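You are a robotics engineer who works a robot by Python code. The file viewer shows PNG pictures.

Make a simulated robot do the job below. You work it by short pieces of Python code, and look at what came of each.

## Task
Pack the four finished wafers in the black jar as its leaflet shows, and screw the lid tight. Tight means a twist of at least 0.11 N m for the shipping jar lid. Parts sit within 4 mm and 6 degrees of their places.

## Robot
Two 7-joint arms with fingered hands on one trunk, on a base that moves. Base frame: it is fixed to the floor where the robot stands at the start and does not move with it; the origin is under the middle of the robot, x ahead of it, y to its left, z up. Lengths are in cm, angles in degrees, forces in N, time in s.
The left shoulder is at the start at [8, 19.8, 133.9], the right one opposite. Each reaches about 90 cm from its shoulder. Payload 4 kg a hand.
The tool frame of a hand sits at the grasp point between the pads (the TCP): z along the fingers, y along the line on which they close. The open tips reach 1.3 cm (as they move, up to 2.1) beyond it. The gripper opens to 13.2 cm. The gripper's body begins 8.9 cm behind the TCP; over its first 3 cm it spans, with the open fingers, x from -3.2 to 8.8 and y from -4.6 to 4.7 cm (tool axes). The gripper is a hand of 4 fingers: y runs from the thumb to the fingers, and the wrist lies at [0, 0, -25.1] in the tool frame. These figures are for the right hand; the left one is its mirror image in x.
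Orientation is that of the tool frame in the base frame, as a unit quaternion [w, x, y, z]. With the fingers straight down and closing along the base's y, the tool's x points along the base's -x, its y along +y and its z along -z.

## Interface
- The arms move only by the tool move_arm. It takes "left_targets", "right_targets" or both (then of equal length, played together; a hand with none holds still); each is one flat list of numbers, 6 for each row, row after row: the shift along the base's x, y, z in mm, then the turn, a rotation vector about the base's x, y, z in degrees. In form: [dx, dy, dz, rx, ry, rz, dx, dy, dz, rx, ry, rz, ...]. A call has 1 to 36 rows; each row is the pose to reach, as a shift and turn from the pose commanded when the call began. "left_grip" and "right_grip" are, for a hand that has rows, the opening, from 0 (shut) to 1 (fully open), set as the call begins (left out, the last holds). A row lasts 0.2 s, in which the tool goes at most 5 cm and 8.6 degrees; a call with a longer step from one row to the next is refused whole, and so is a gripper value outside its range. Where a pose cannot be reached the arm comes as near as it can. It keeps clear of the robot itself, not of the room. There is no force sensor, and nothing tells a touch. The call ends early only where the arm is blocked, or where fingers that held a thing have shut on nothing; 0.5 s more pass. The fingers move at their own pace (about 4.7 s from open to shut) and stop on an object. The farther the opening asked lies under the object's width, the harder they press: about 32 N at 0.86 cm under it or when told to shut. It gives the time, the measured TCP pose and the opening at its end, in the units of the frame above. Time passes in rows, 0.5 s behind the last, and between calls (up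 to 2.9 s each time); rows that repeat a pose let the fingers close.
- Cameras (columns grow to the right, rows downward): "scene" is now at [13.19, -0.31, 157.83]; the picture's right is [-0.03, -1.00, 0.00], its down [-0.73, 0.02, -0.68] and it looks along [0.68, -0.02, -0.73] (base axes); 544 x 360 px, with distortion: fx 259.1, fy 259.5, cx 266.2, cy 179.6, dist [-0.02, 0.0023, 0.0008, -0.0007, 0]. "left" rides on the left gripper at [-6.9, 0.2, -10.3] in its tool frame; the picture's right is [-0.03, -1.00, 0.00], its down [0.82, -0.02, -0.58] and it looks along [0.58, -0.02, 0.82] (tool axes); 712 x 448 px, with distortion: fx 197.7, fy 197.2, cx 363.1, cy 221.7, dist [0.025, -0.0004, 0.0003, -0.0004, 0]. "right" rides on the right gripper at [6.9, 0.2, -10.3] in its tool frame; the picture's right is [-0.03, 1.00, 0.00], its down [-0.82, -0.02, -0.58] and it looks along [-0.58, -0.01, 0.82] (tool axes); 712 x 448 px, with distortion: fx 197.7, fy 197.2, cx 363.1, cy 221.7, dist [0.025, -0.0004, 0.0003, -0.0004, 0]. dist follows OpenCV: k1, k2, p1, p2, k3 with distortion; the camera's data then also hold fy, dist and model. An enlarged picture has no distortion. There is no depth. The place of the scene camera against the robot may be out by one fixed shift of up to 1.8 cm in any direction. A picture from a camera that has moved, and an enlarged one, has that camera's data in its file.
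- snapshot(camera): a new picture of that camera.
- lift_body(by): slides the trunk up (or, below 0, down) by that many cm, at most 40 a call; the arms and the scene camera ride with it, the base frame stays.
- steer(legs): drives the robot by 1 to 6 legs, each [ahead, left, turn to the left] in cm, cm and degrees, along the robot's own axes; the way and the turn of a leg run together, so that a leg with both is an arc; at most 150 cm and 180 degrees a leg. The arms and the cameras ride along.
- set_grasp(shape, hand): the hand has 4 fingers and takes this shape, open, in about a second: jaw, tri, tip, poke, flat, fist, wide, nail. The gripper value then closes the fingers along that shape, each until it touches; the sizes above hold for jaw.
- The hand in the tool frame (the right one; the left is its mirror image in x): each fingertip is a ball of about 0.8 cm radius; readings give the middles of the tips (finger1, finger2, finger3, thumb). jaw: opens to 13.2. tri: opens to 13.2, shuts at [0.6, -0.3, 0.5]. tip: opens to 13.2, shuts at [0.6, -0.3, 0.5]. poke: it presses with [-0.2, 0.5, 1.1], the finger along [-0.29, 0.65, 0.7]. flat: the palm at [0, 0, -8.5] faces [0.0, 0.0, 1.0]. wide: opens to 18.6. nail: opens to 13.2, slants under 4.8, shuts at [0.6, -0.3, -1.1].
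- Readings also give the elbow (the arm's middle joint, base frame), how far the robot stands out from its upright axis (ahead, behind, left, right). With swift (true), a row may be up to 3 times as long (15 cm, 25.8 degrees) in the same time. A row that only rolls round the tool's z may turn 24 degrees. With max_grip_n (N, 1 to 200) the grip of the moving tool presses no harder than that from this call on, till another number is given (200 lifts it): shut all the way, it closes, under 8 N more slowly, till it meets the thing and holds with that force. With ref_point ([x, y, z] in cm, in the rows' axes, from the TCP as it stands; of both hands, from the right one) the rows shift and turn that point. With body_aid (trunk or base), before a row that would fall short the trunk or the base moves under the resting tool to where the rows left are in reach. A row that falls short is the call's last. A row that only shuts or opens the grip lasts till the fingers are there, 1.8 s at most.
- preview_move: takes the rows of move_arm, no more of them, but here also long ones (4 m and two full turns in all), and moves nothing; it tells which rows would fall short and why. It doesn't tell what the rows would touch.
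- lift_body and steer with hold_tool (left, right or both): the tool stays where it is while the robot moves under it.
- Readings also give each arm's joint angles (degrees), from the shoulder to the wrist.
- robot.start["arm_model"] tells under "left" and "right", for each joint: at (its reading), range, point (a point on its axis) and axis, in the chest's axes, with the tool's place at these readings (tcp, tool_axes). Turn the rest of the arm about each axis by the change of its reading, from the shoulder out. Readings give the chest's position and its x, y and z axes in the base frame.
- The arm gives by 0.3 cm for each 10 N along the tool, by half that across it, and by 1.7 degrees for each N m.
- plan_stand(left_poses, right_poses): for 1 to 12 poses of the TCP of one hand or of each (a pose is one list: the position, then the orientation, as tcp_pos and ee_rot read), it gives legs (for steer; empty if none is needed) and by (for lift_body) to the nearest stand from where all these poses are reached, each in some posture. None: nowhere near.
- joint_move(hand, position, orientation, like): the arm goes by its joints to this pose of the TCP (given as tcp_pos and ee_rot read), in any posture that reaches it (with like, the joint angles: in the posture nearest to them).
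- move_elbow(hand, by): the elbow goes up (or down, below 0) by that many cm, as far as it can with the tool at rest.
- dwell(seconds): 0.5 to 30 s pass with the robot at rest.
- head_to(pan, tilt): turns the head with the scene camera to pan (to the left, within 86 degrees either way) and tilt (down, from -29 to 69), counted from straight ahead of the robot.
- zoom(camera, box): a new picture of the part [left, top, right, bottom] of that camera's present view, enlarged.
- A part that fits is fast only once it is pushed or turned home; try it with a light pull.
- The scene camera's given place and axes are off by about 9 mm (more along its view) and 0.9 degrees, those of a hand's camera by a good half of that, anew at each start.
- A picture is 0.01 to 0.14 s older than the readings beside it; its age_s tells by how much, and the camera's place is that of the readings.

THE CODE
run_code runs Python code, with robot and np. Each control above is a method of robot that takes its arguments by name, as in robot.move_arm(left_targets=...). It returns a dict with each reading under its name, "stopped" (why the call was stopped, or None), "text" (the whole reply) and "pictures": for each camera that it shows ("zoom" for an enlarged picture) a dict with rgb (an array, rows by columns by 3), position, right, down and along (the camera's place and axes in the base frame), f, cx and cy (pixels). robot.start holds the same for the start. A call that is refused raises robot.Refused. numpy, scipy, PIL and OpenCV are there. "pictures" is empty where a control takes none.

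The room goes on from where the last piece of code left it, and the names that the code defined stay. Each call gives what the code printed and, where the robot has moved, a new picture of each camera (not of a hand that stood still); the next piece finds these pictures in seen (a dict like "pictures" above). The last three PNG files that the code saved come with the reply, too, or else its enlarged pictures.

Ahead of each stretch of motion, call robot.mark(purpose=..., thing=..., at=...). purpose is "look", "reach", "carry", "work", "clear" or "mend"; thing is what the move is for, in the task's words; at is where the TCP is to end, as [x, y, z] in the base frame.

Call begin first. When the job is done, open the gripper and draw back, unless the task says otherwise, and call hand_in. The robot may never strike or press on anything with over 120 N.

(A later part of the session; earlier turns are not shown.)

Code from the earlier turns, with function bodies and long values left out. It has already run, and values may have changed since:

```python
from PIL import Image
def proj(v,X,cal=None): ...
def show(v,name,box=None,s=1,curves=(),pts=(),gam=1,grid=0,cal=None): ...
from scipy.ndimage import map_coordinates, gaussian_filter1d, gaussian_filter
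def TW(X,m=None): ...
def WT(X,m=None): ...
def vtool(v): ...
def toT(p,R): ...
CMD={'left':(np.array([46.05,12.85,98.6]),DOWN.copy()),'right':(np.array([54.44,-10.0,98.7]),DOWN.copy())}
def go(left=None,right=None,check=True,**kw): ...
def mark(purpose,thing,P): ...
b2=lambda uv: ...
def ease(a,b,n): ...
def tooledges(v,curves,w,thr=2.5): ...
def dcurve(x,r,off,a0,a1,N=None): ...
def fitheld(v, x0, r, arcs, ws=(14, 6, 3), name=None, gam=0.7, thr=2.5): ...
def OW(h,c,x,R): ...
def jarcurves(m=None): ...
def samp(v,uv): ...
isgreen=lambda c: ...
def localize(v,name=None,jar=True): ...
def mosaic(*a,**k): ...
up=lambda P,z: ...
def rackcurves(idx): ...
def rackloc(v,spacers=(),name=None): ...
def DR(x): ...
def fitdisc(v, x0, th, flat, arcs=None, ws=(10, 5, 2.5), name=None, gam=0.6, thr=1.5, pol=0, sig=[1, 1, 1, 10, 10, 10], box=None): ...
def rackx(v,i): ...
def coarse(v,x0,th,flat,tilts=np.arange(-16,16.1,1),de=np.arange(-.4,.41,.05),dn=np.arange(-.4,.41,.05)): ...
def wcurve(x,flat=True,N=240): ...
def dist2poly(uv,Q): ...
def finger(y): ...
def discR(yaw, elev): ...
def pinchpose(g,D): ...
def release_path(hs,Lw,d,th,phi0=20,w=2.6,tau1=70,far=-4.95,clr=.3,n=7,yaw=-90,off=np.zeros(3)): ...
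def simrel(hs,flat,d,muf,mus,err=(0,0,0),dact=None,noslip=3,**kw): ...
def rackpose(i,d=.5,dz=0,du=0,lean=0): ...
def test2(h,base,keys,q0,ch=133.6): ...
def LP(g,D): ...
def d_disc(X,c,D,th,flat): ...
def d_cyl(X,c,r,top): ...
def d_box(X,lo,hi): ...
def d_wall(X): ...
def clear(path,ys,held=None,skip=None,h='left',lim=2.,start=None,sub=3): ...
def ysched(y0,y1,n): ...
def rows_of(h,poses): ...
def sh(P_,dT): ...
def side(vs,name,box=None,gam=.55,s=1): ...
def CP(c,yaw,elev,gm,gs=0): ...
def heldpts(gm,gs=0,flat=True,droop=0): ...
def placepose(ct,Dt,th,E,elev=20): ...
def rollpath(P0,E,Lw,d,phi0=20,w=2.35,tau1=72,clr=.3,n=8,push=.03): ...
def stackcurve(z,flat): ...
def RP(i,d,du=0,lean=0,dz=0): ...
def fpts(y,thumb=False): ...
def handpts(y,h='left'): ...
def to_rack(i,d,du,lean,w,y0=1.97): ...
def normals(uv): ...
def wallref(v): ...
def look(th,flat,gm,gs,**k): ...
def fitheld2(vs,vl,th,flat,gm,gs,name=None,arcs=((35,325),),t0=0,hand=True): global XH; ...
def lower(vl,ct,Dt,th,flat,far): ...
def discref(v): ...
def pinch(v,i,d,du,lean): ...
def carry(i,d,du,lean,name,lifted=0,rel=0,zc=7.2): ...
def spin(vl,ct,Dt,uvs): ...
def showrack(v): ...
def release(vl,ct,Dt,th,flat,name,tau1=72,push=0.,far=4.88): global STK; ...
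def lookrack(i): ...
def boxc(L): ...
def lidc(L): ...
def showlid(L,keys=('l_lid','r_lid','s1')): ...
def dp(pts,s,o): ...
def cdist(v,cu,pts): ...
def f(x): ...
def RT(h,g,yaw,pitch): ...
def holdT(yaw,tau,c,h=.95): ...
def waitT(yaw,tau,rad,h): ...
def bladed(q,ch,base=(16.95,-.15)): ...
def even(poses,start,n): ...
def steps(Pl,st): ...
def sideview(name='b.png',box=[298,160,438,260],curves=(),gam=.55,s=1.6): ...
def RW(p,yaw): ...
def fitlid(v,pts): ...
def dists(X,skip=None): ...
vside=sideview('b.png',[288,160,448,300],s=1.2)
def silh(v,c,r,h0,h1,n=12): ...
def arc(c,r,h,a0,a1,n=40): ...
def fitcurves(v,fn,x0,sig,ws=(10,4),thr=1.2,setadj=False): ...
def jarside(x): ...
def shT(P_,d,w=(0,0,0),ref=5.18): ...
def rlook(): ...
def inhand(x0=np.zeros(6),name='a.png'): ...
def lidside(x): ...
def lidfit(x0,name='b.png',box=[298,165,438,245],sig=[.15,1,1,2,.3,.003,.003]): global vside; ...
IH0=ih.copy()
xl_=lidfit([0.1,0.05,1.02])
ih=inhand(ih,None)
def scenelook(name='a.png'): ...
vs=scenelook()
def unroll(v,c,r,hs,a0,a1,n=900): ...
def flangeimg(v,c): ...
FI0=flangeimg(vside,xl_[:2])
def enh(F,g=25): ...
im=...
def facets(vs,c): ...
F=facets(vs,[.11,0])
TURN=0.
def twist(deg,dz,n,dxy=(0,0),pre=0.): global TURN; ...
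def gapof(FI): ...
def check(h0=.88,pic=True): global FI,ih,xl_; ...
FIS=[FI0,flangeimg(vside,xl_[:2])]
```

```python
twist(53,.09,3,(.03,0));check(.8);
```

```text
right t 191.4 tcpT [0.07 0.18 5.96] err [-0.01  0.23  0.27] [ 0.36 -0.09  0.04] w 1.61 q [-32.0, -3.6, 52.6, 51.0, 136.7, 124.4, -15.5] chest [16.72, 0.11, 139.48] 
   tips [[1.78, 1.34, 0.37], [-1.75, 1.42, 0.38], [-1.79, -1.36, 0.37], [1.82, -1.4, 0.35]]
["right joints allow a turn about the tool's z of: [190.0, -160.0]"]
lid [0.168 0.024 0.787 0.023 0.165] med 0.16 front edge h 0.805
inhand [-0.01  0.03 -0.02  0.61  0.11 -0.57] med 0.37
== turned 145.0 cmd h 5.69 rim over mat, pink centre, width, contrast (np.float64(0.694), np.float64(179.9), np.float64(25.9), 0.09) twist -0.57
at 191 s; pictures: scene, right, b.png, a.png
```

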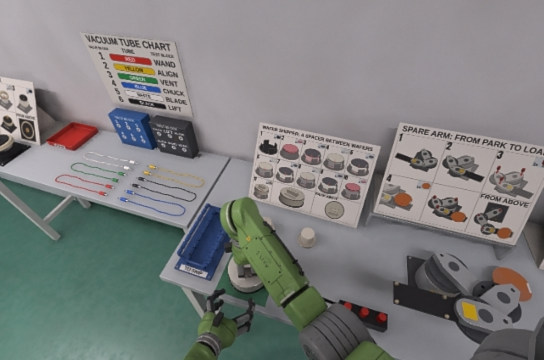

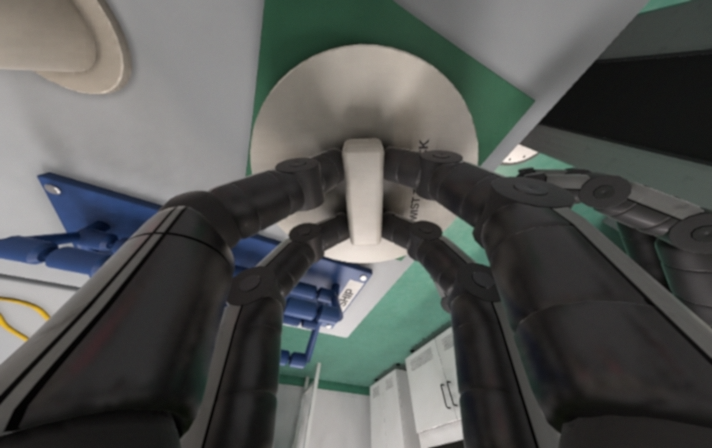

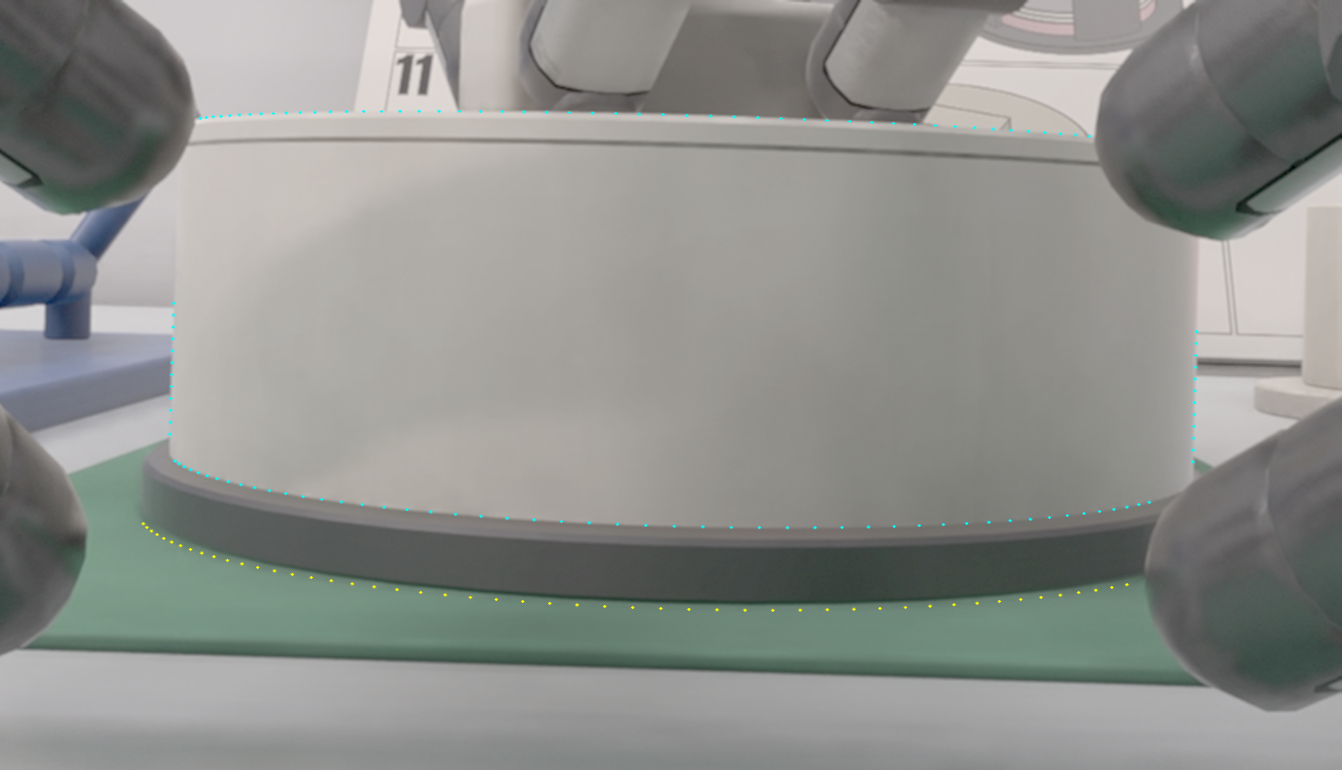

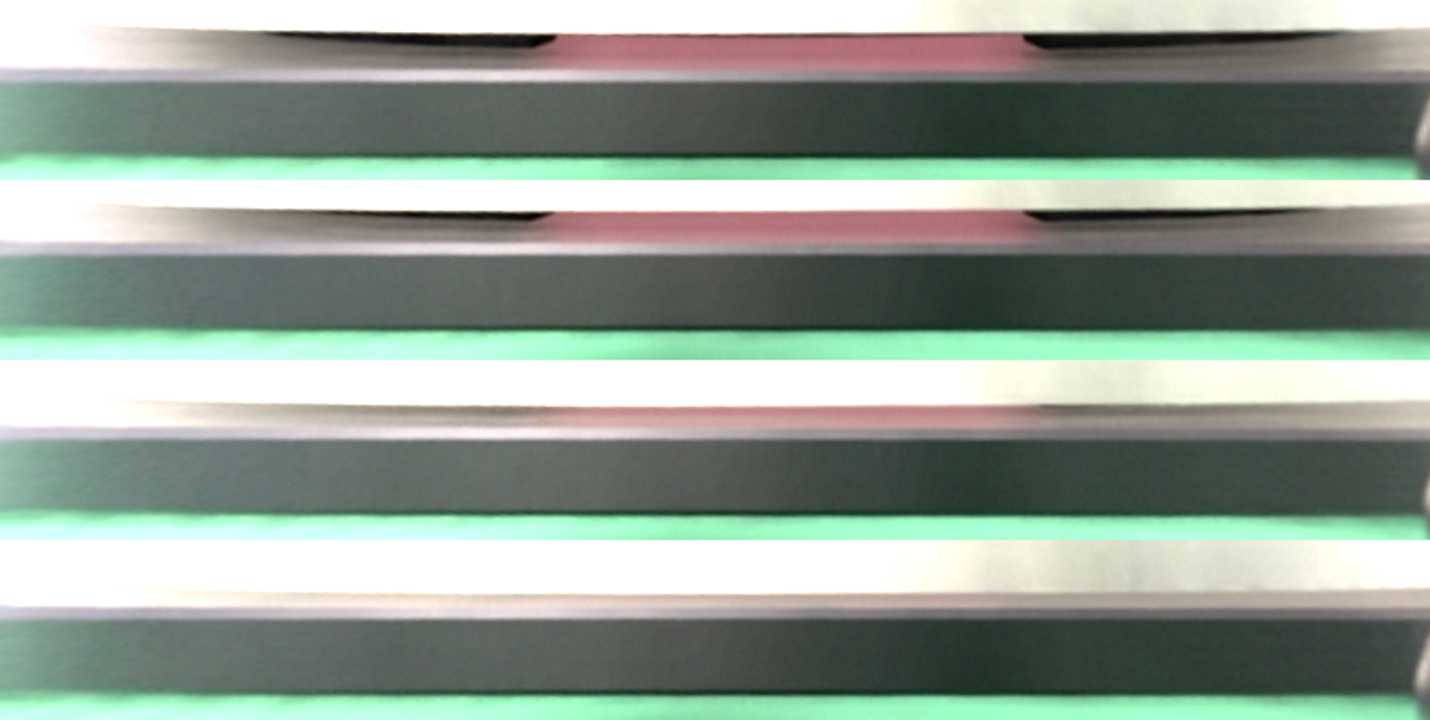

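```python
vs=mosaic('scene',[207,232,297,312],6);jx=localize(vs);F=facets(vs,jx);print(jx,abs(F[48]),np.degrees(np.angle(F[48])))
twist(25,.17,3,(.03,0));check(.77);
vs=mosaic('scene',[207,232,297,312],6);jx=localize(vs);F=facets(vs,jx);print(jx,abs(F[48]),np.degrees(np.angle(F[48])))
```

```text
loc n [0, 40, 32, 13, 34] med 0.02 adj [-0.   -0.02  0.07 -0.   -0.02  0.  ] jar [0.17 0.01] err vs cmd [-0.35  0.03  5.64] [ 0.01 -0.16  0.  ]
[0.165 0.008] 0.055023351241809765 177.5276203215151
right t 192.4 tcpT [0.12 0.18 5.93] err [0.   0.25 0.41] [ 0.25 -0.2   0.05] w 1.59 q [-31.9, -2.9, 50.7, 52.4, 136.6, 124.7, 9.3] chest [16.7, 0.11, 139.51] 
   tips [[1.78, 1.34, 0.37], [-1.75, 1.42, 0.38], [-1.79, -1.36, 0.36], [1.82, -1.4, 0.35]]
["right joints allow a turn about the tool's z of: [170.0, -190.0]"]
lid [0.149 0.032 0.609 0.69  1.282] med 0.5 front edge h 0.745
inhand [-0.    0.05 -0.02  0.74 -0.05 -1.03] med 0.27
== turned 170.0 cmd h 5.52 rim over mat, pink centre, width, contrast (np.float64(0.666), np.float64(193.6), np.float64(33.7), 0.07) twist -1.03
loc n [0, 34, 32, 13, 35] med 0.02 adj [ 0.   -0.01  0.06  0.   -0.02 -0.  ] jar [0.18 0.  ] err vs cmd [-0.37 -0.01  5.76] [ 0.03 -0.17 -0.01]
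[0.177 0.   ] 0.06638796951456787 -157.96171004437892
at 192 s; pictures: scene, right, b.png, a.png
```

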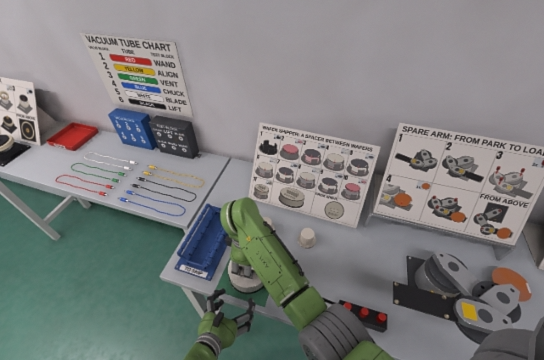

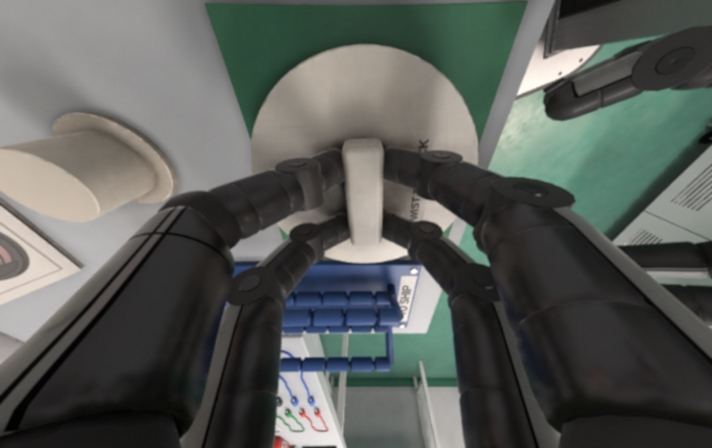

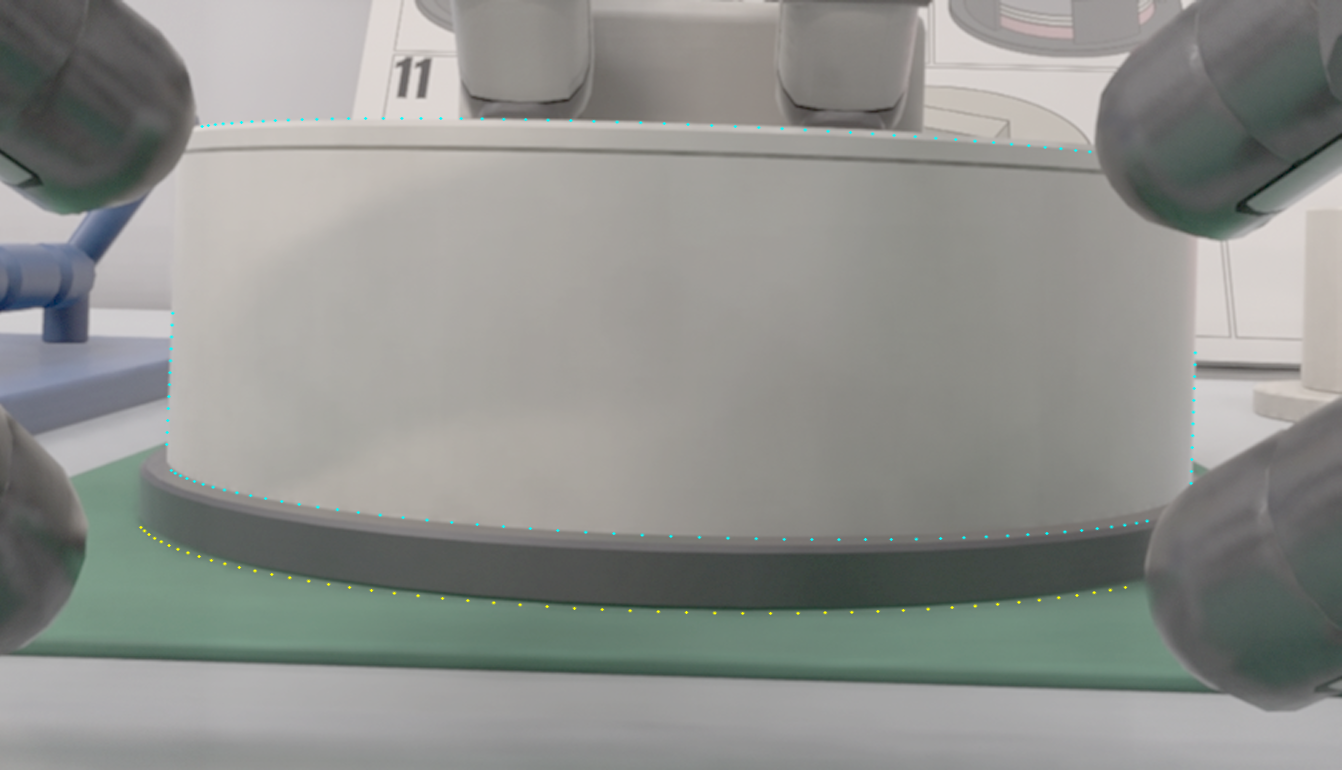

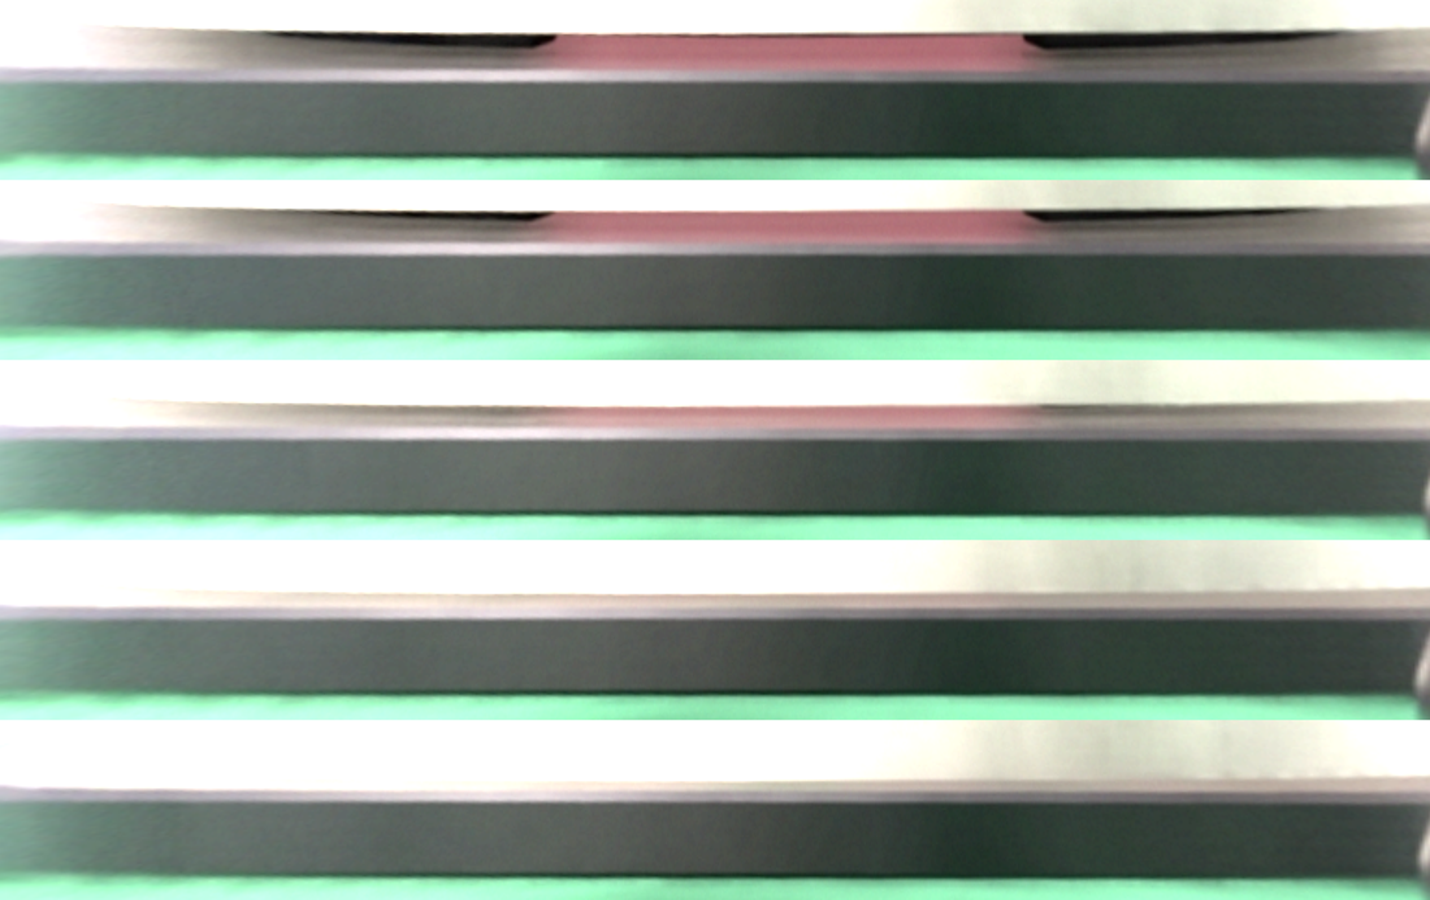

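```python
def jarphase():
    global vs
    vs=mosaic('scene',[207,232,297,312],6);jx=localize(vs);F=facets(vs,jx);print('jar',jx.round(2),'facet amp',round(abs(F[48]),3),'phase',round(np.degrees(np.angle(F[48]))%360))
xl_[:2]=[.17,.02]
twist(15,.01,3);check(.76);jarphase();ih=inhand(ih,'c.png')
```

```text
right t 193.4 tcpT [0.13 0.12 5.8 ] err [0.01 0.2  0.29] [ 0.25 -0.15  0.35] w 1.66 q [-31.8, -2.0, 48.6, 54.2, 136.2, 125.6, 23.3] chest [16.73, 0.0, 139.57] 
   tips [[1.78, 1.34, 0.37], [-1.79, 1.28, 0.49], [-1.79, -1.36, 0.36], [1.82, -1.4, 0.35]]
["right joints allow a turn about the tool's z of: [150.0, -200.0]"]
lid [0.211 0.002 0.625 0.635 1.197] med 0.46 front edge h 0.752
inhand [-0.    0.07 -0.02  1.18 -0.09 -2.6 ] med 0.3
== turned 185.0 cmd h 5.51 rim over mat, pink centre, width, contrast (np.float64(0.651), np.float64(184.7), np.float64(35.2), 0.06) twist -2.6
loc n [0, 34, 31, 13, 34] med 0.02 adj [-0.   -0.01  0.06  0.   -0.02  0.01] jar [ 0.22 -0.01] err vs cmd [-0.36 -0.08  5.76] [ 0.06 -0.16 -0.01]
jar [ 0.22 -0.01] facet amp 0.07 phase 270
inhand [-0.    0.07 -0.02  1.18 -0.07 -2.62] med 0.31
at 193 s; pictures: scene, right, b.png, a.png, c.png
```

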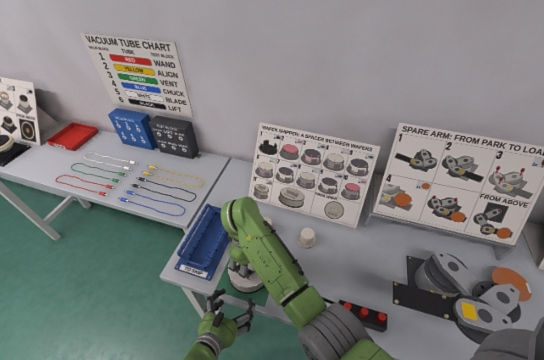

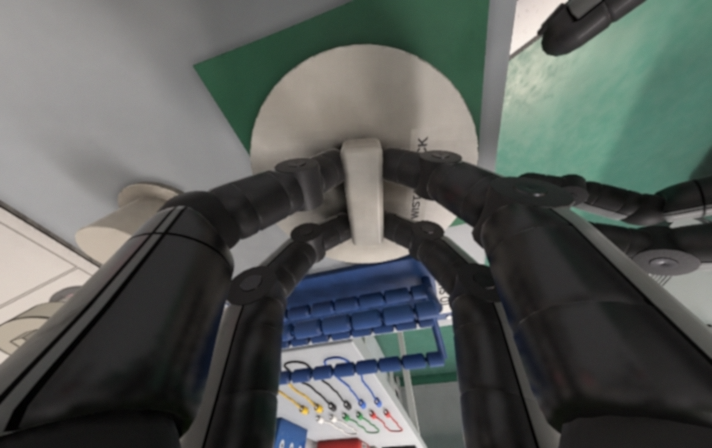

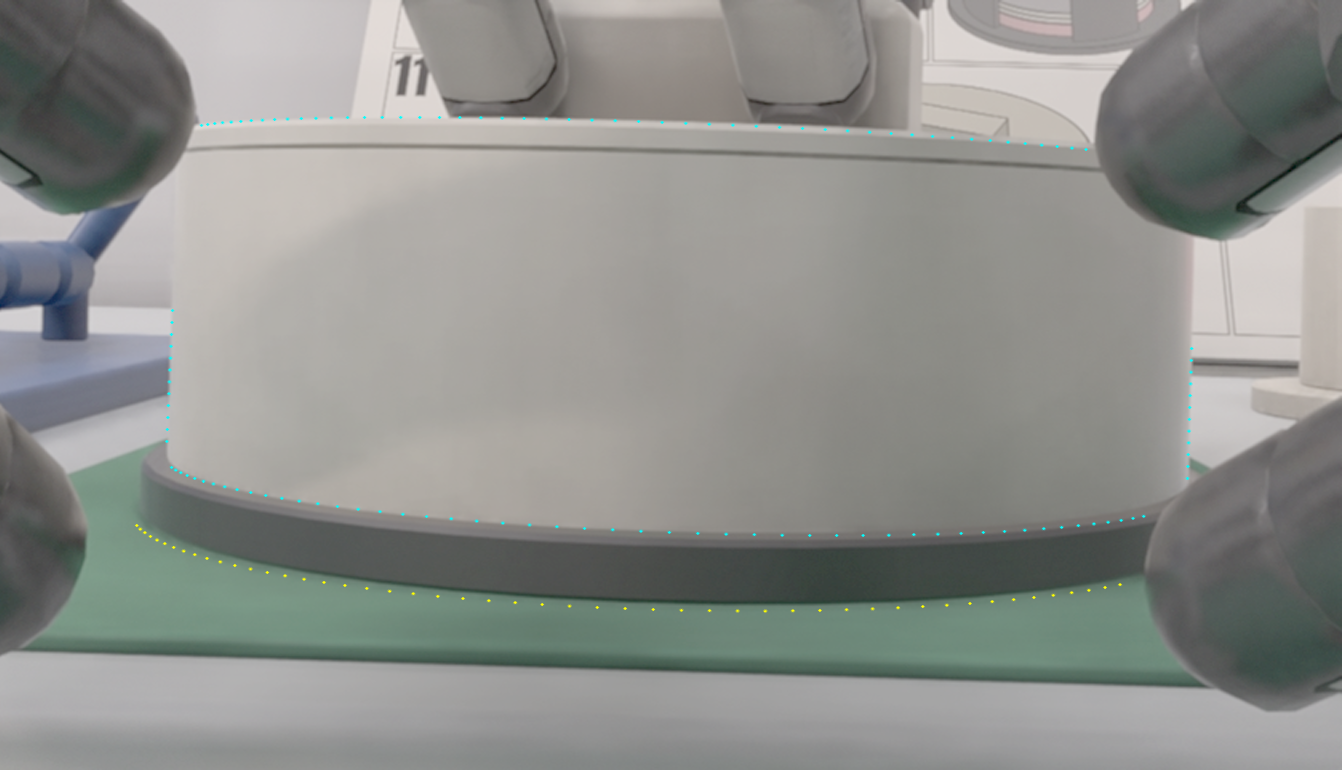

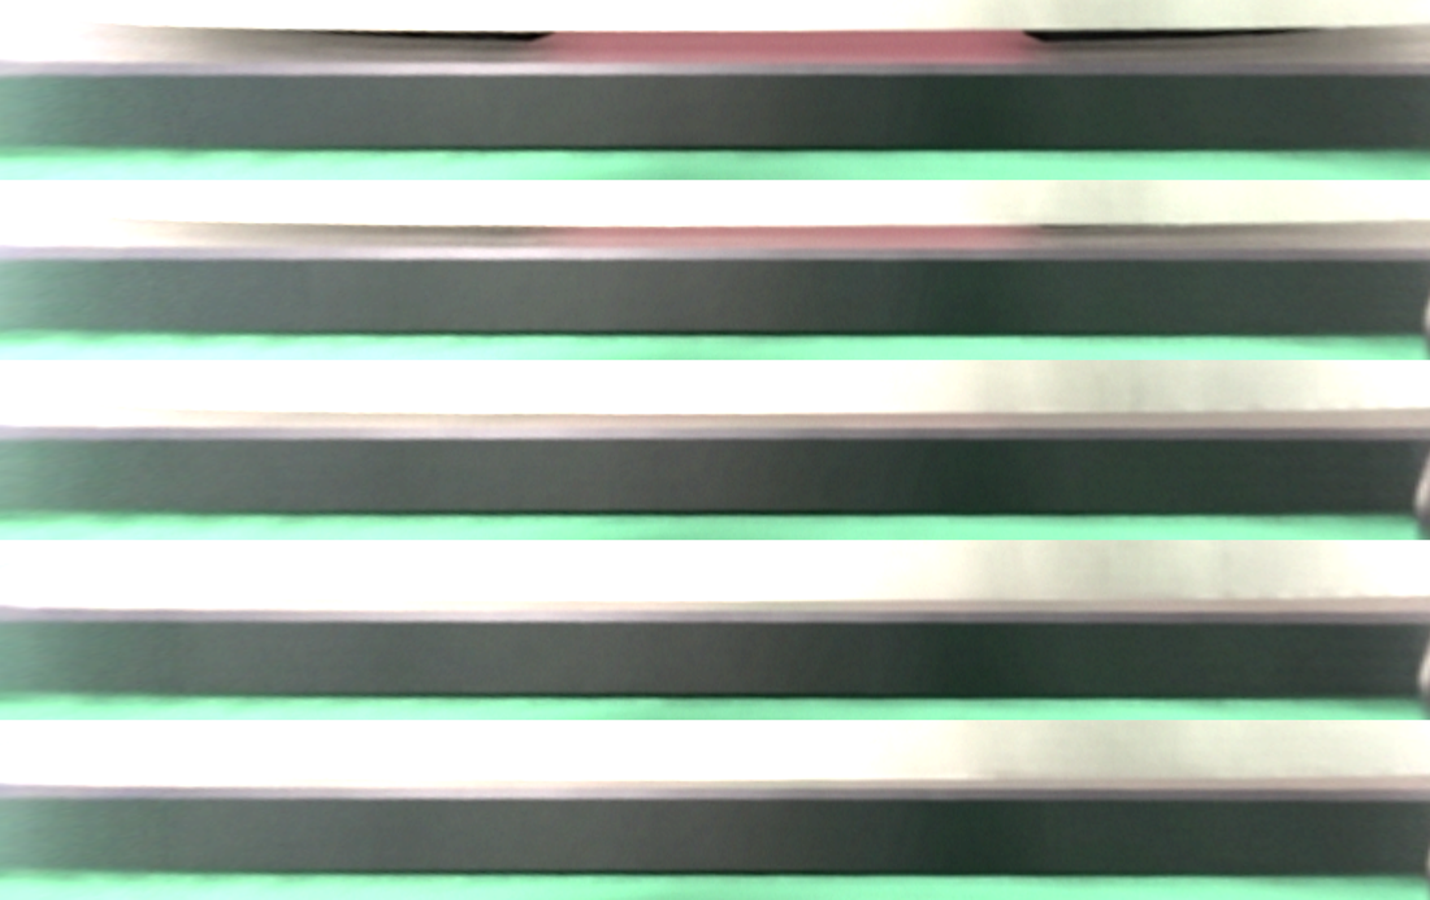

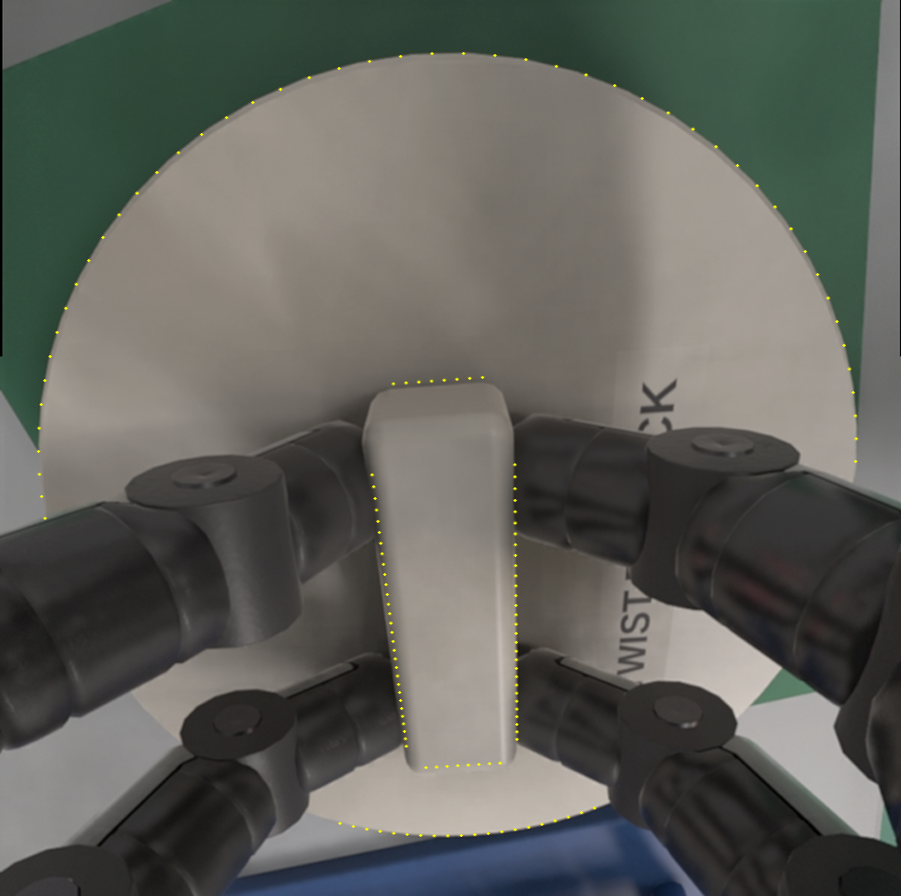

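```python
xl_[:2]=[.22,0]
twist(12,.05,3,(.02,0));check(.75);jarphase();ih=inhand(ih,'a.png')
```

```text
right t 194.3 tcpT [ 0.14 -0.04  5.76] err [0.01 0.04 0.3 ] [ 0.2  -0.01  0.34] w 1.67 q [-31.7, -1.5, 47.0, 55.8, 135.7, 126.5, 34.7] chest [16.73, -0.02, 139.56] 
   tips [[1.78, 1.34, 0.37], [-1.79, 1.28, 0.49], [-1.79, -1.36, 0.36], [1.82, -1.4, 0.35]]
["right joints allow a turn about the tool's z of: [140.0, -220.0]"]
lid [ 0.179 -0.08   0.659  0.646  1.077] med 0.41 front edge h 0.774
inhand [-0.    0.06 -0.02  1.1   0.13 -2.07] med 0.32
== turned 197.0 cmd h 5.46 rim over mat, pink centre, width, contrast (np.float64(0.653), np.float64(219.7), np.float64(8.2), 0.07) twist -2.07
loc n [0, 28, 31, 13, 34] med 0.02 adj [ 0.01 -0.01  0.06  0.01 -0.02 -0.01] jar [ 0.23 -0.07] err vs cmd [-0.35 -0.1   5.75] [ 0.07 -0.16 -0.02]
jar [ 0.23 -0.07] facet amp 0.065 phase 127
inhand [ 0.    0.06 -0.02  1.09  0.08 -2.09] med 0.34
at 194 s; pictures: scene, right, b.png, a.png
```

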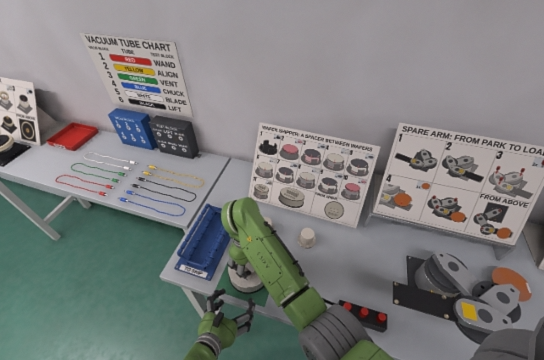

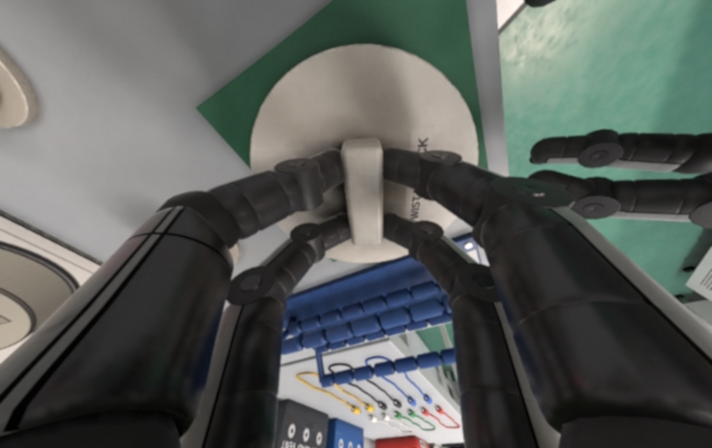

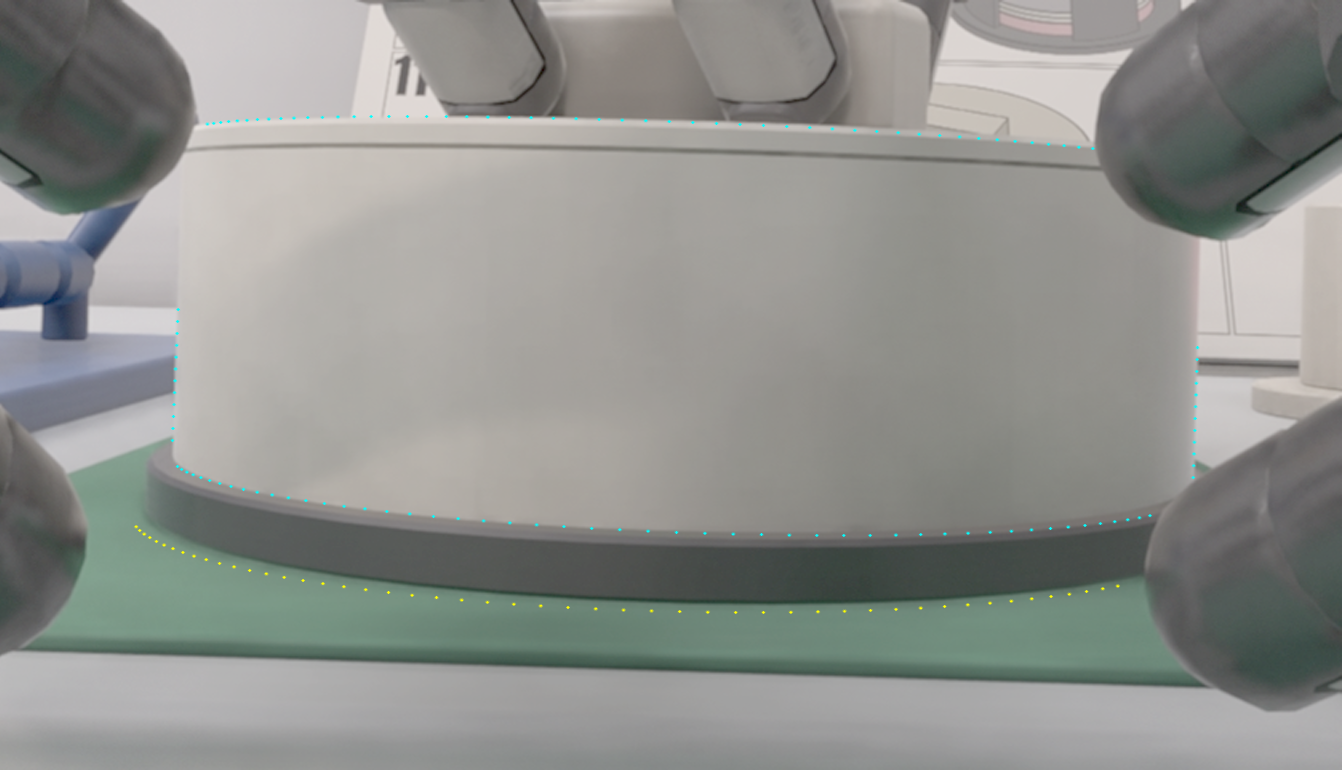

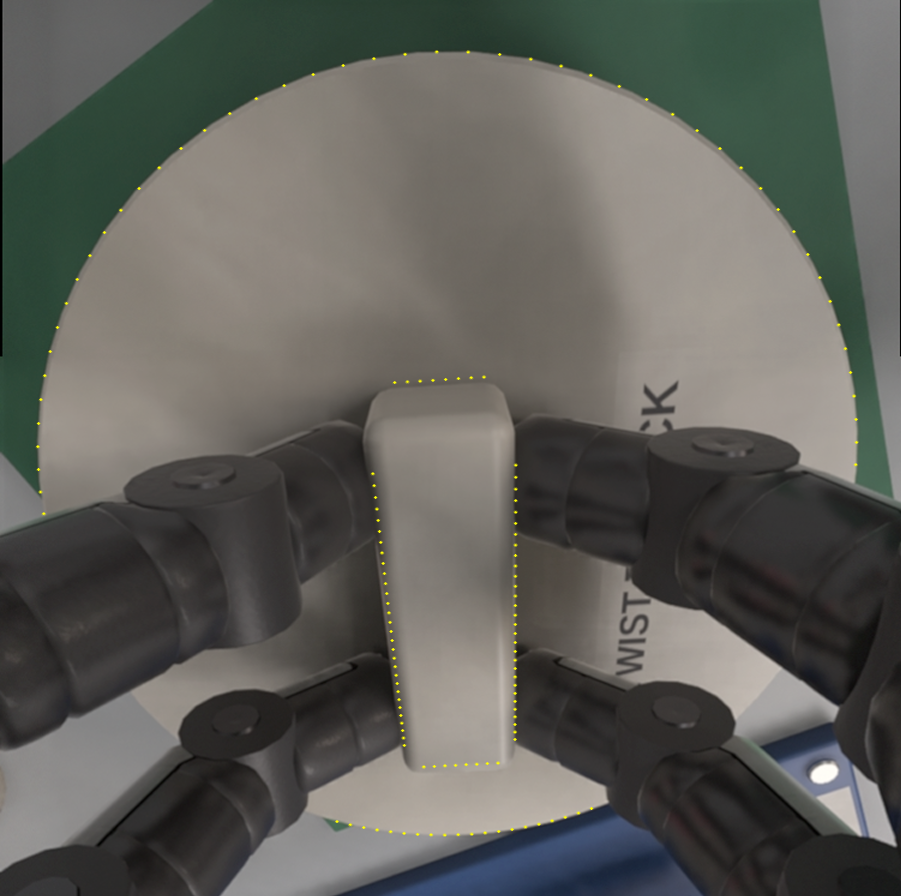

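```python
C0=CMD['right']
Pl=[shT(C0,[.03,-.02,-.4]),shT(C0,[.05,-.04,-.75])]+[shT(C0,[.05,-.04,-.75],[0,0,-a]) for a in(1.5,4,6)]
go(right=Pl);TURN+=6
xl_[:2]=[.23,-.05];check(.75);jarphase();ih=inhand(ih,'a.png')
```

```text
right t 195.7 tcpT [0.25 0.1  5.79] err [0.06 0.23 1.08] [ 0.48 -0.21  1.18] w 1.82 q [-31.6, -0.9, 45.7, 56.4, 135.9, 126.3, 39.9] chest [16.58, -0.02, 139.67] 
   tips [[1.81, 1.15, 0.34], [-1.71, 1.54, 0.48], [-1.81, -1.15, 0.38], [1.8, -1.47, 0.35]]
["right joints allow a turn about the tool's z of: [130.0, -220.0]"]
lid [ 0.228 -0.062  0.751  0.552  1.012] med 0.41 front edge h 0.859
inhand [-0.01  0.05 -0.08  1.04  0.29 -5.45] med 0.34
== turned 203.0 cmd h 4.71 rim over mat, pink centre, width, contrast (np.float64(0.645), np.float64(184.5), np.float64(18.4), 0.06) twist -5.45
loc n [0, 28, 31, 13, 36] med 0.03 adj [-0.01 -0.02  0.07  0.   -0.01 -0.01] jar [ 0.26 -0.05] err vs cmd [-0.56 -0.23  5.79] [ 0.1  -0.23 -0.02]
jar [ 0.26 -0.05] facet amp 0.054 phase 256
inhand [-0.01  0.05 -0.08  1.04  0.27 -5.48] med 0.32
at 196 s; pictures: scene, right, b.png, a.png
```

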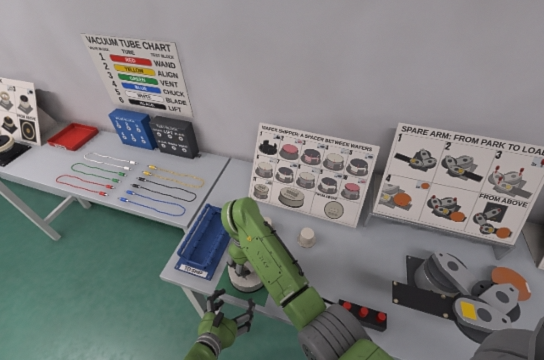

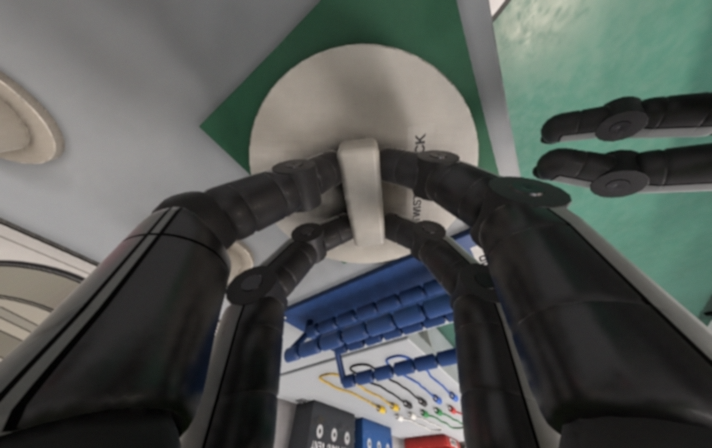

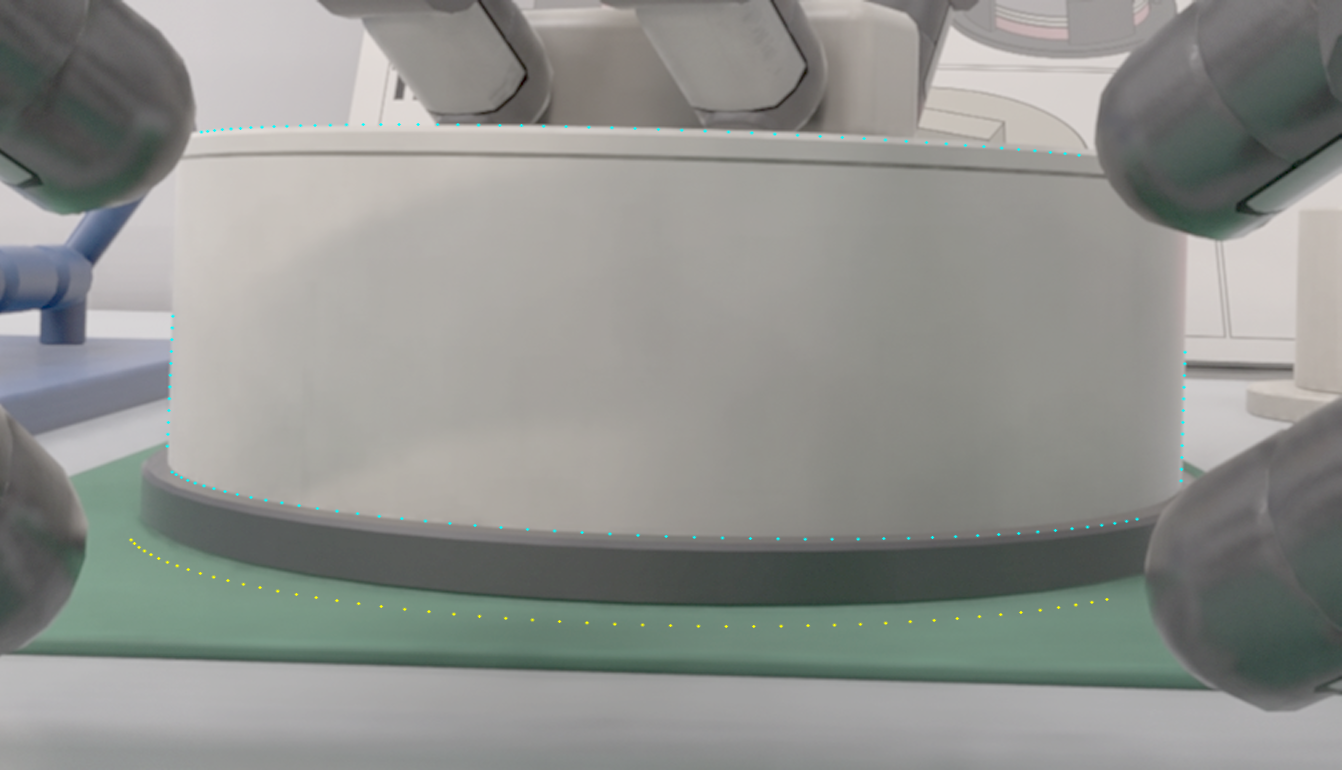

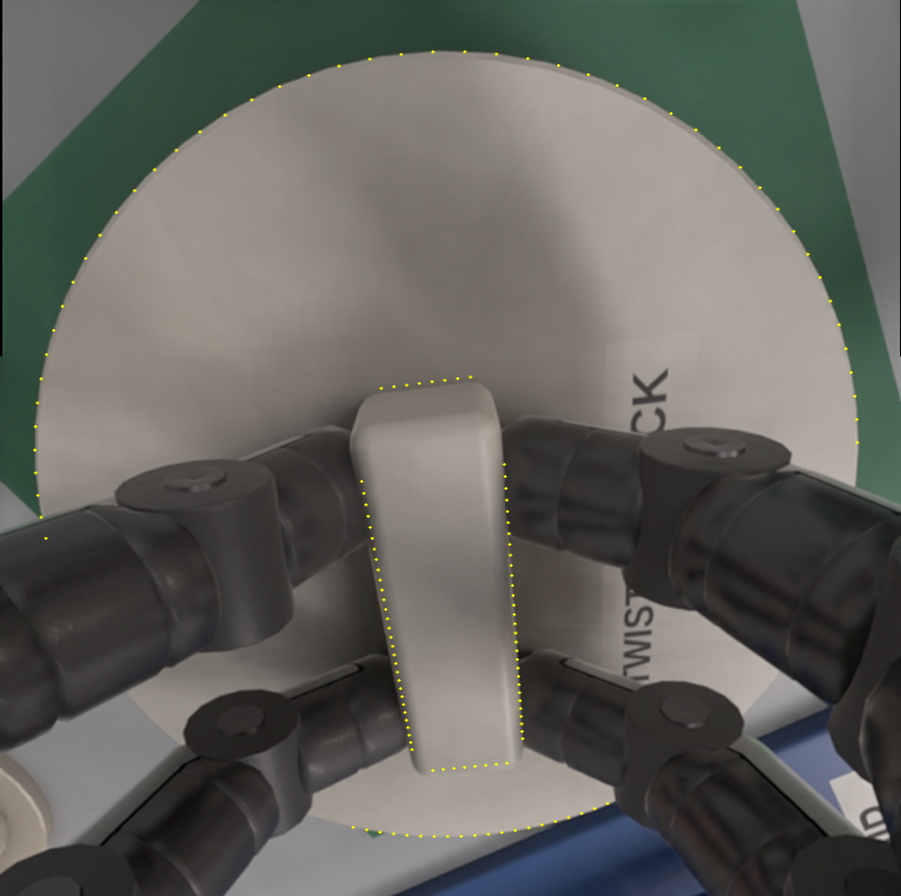

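```python
C0=CMD['right']
Pl=[shT(C0,[0,.02,.15],[0,0,3]),shT(C0,[0,.04,.55],[0,0,5.3]),shT(C0,[0,.06,1.0],[0,0,6.1]),shT(C0,[0,.07,1.35],[0,0,6.3]),shT(C0,[0,.07,1.6],[0,0,6.3])]
mark('work','lid',Pl[-1])
go(right=Pl)
vside=sideview('b.png',[298,165,438,250],gam=.45);ih=inhand(IH0,None)
v=mosaic('right',[170,10,560,320],3);localize(v);p,R=toT(*vtool(v));print('lid centre',(p+R@(np.array(ih[:3])+[0,0,1.5])).round(2),'hand yaw',np.degrees(np.arctan2(-R[1,0],-R[0,0])).round(2))
```

```text
right t 197.1 tcpT [0.35 0.07 6.35] err [0.17 0.13 0.04] [-0.28  0.18 -0.22] w 1.84 q [-31.7, -1.3, 47.5, 55.6, 134.6, 128.1, 34.0] chest [16.82, 0.12, 139.6] 
   tips [[1.81, 1.15, 0.34], [-1.81, 1.44, 0.37], [-1.83, -1.25, 0.36], [1.76, -1.42, 0.32]]
["right joints allow a turn about the tool's z of: [140.0, -220.0]"]
inhand [-0.    0.03 -0.06  1.03 -0.09 -2.14] med 0.33
loc n [12, 0, 31, 30, 0] med 0.02 adj [-0.06 -0.08 -0.13  0.01  0.    0.01] jar [0.   0.01] err vs cmd [ 0.09  0.   -0.07] [-0.24  0.23 -0.21]
lid centre [ 0.21 -0.13  4.83] hand yaw 63.09
at 197 s; pictures: scene, right, b.png
```

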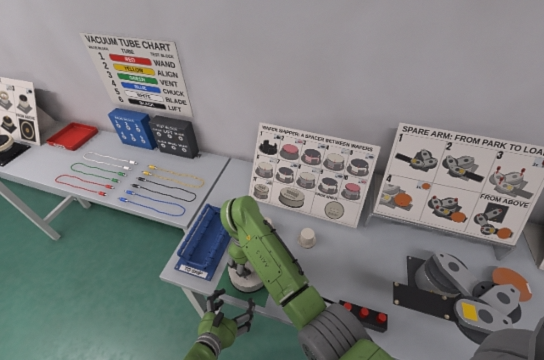

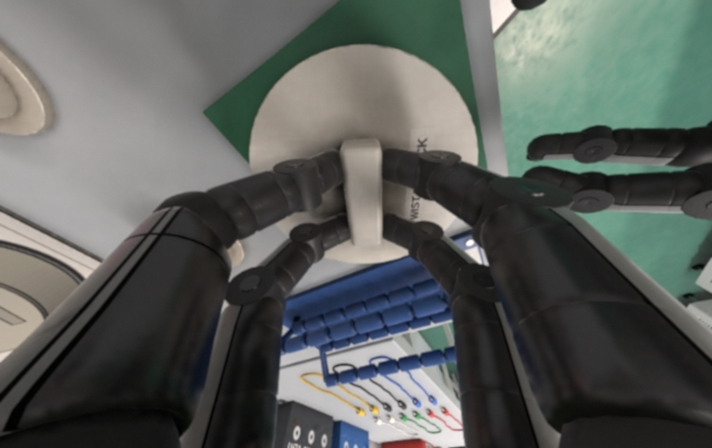

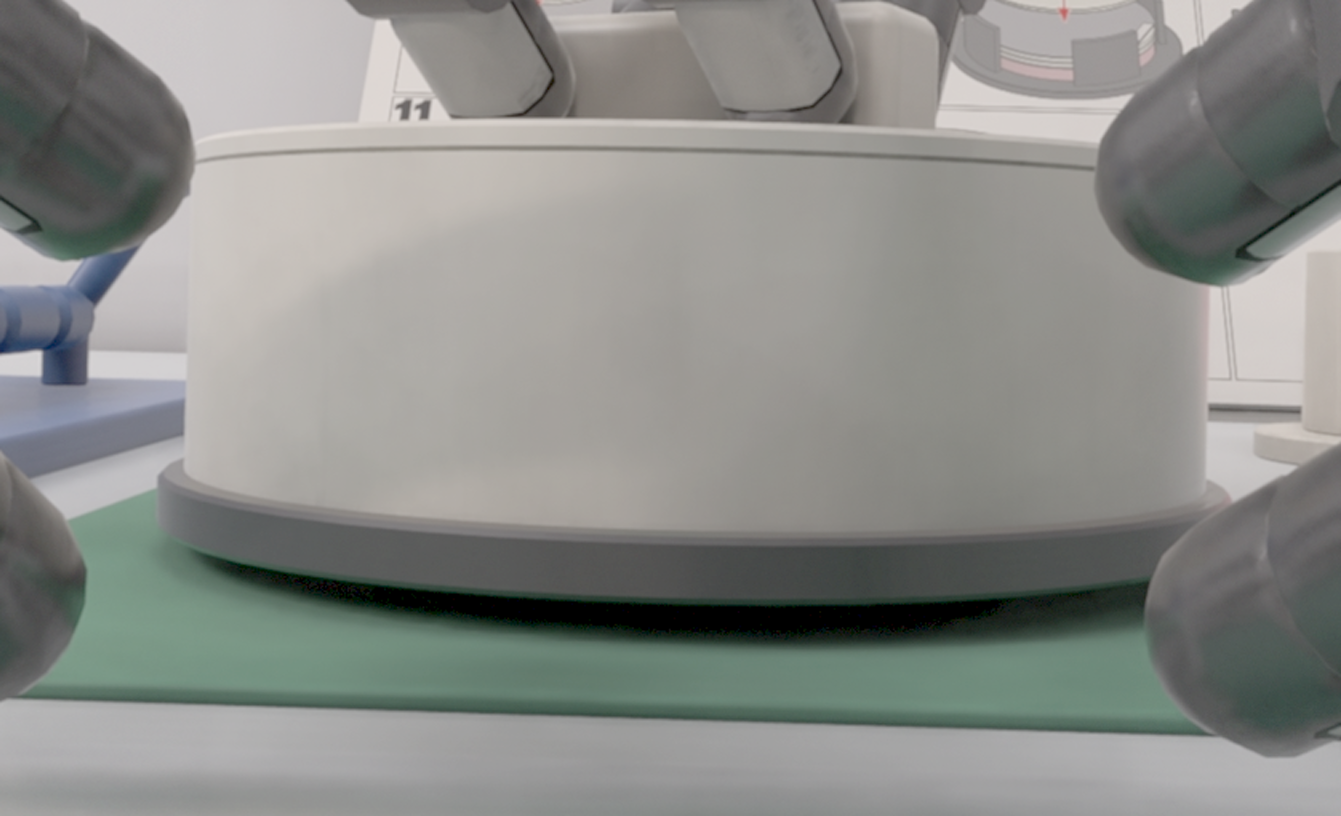

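```python
jarphase()
for c in([.21,-.13],[.35,-.13],[.45,-.2]):
    F=facets(vs,c);print(c,round(abs(F[48]),3),round(np.degrees(np.angle(F[48]))%360))
show(vs,'a.png',[90,140,420,400],3.2,gam=.5,curves=[TW(arc([.21,-.13],6.38,.55,100,260))]);
```

```text
loc n [0, 27, 32, 13, 32] med 0.03 adj [ 0.01 -0.01  0.04 -0.   -0.02 -0.  ] jar [ 0.41 -0.08] err vs cmd [-0.22  0.    5.71] [ 0.03 -0.12 -0.01]
jar [ 0.41 -0.08] facet amp 0.015 phase 133
[0.21, -0.13] 0.039 339
[0.35, -0.13] 0.026 14
[0.45, -0.2] 0.015 153
at 197 s; pictures: a.png
```

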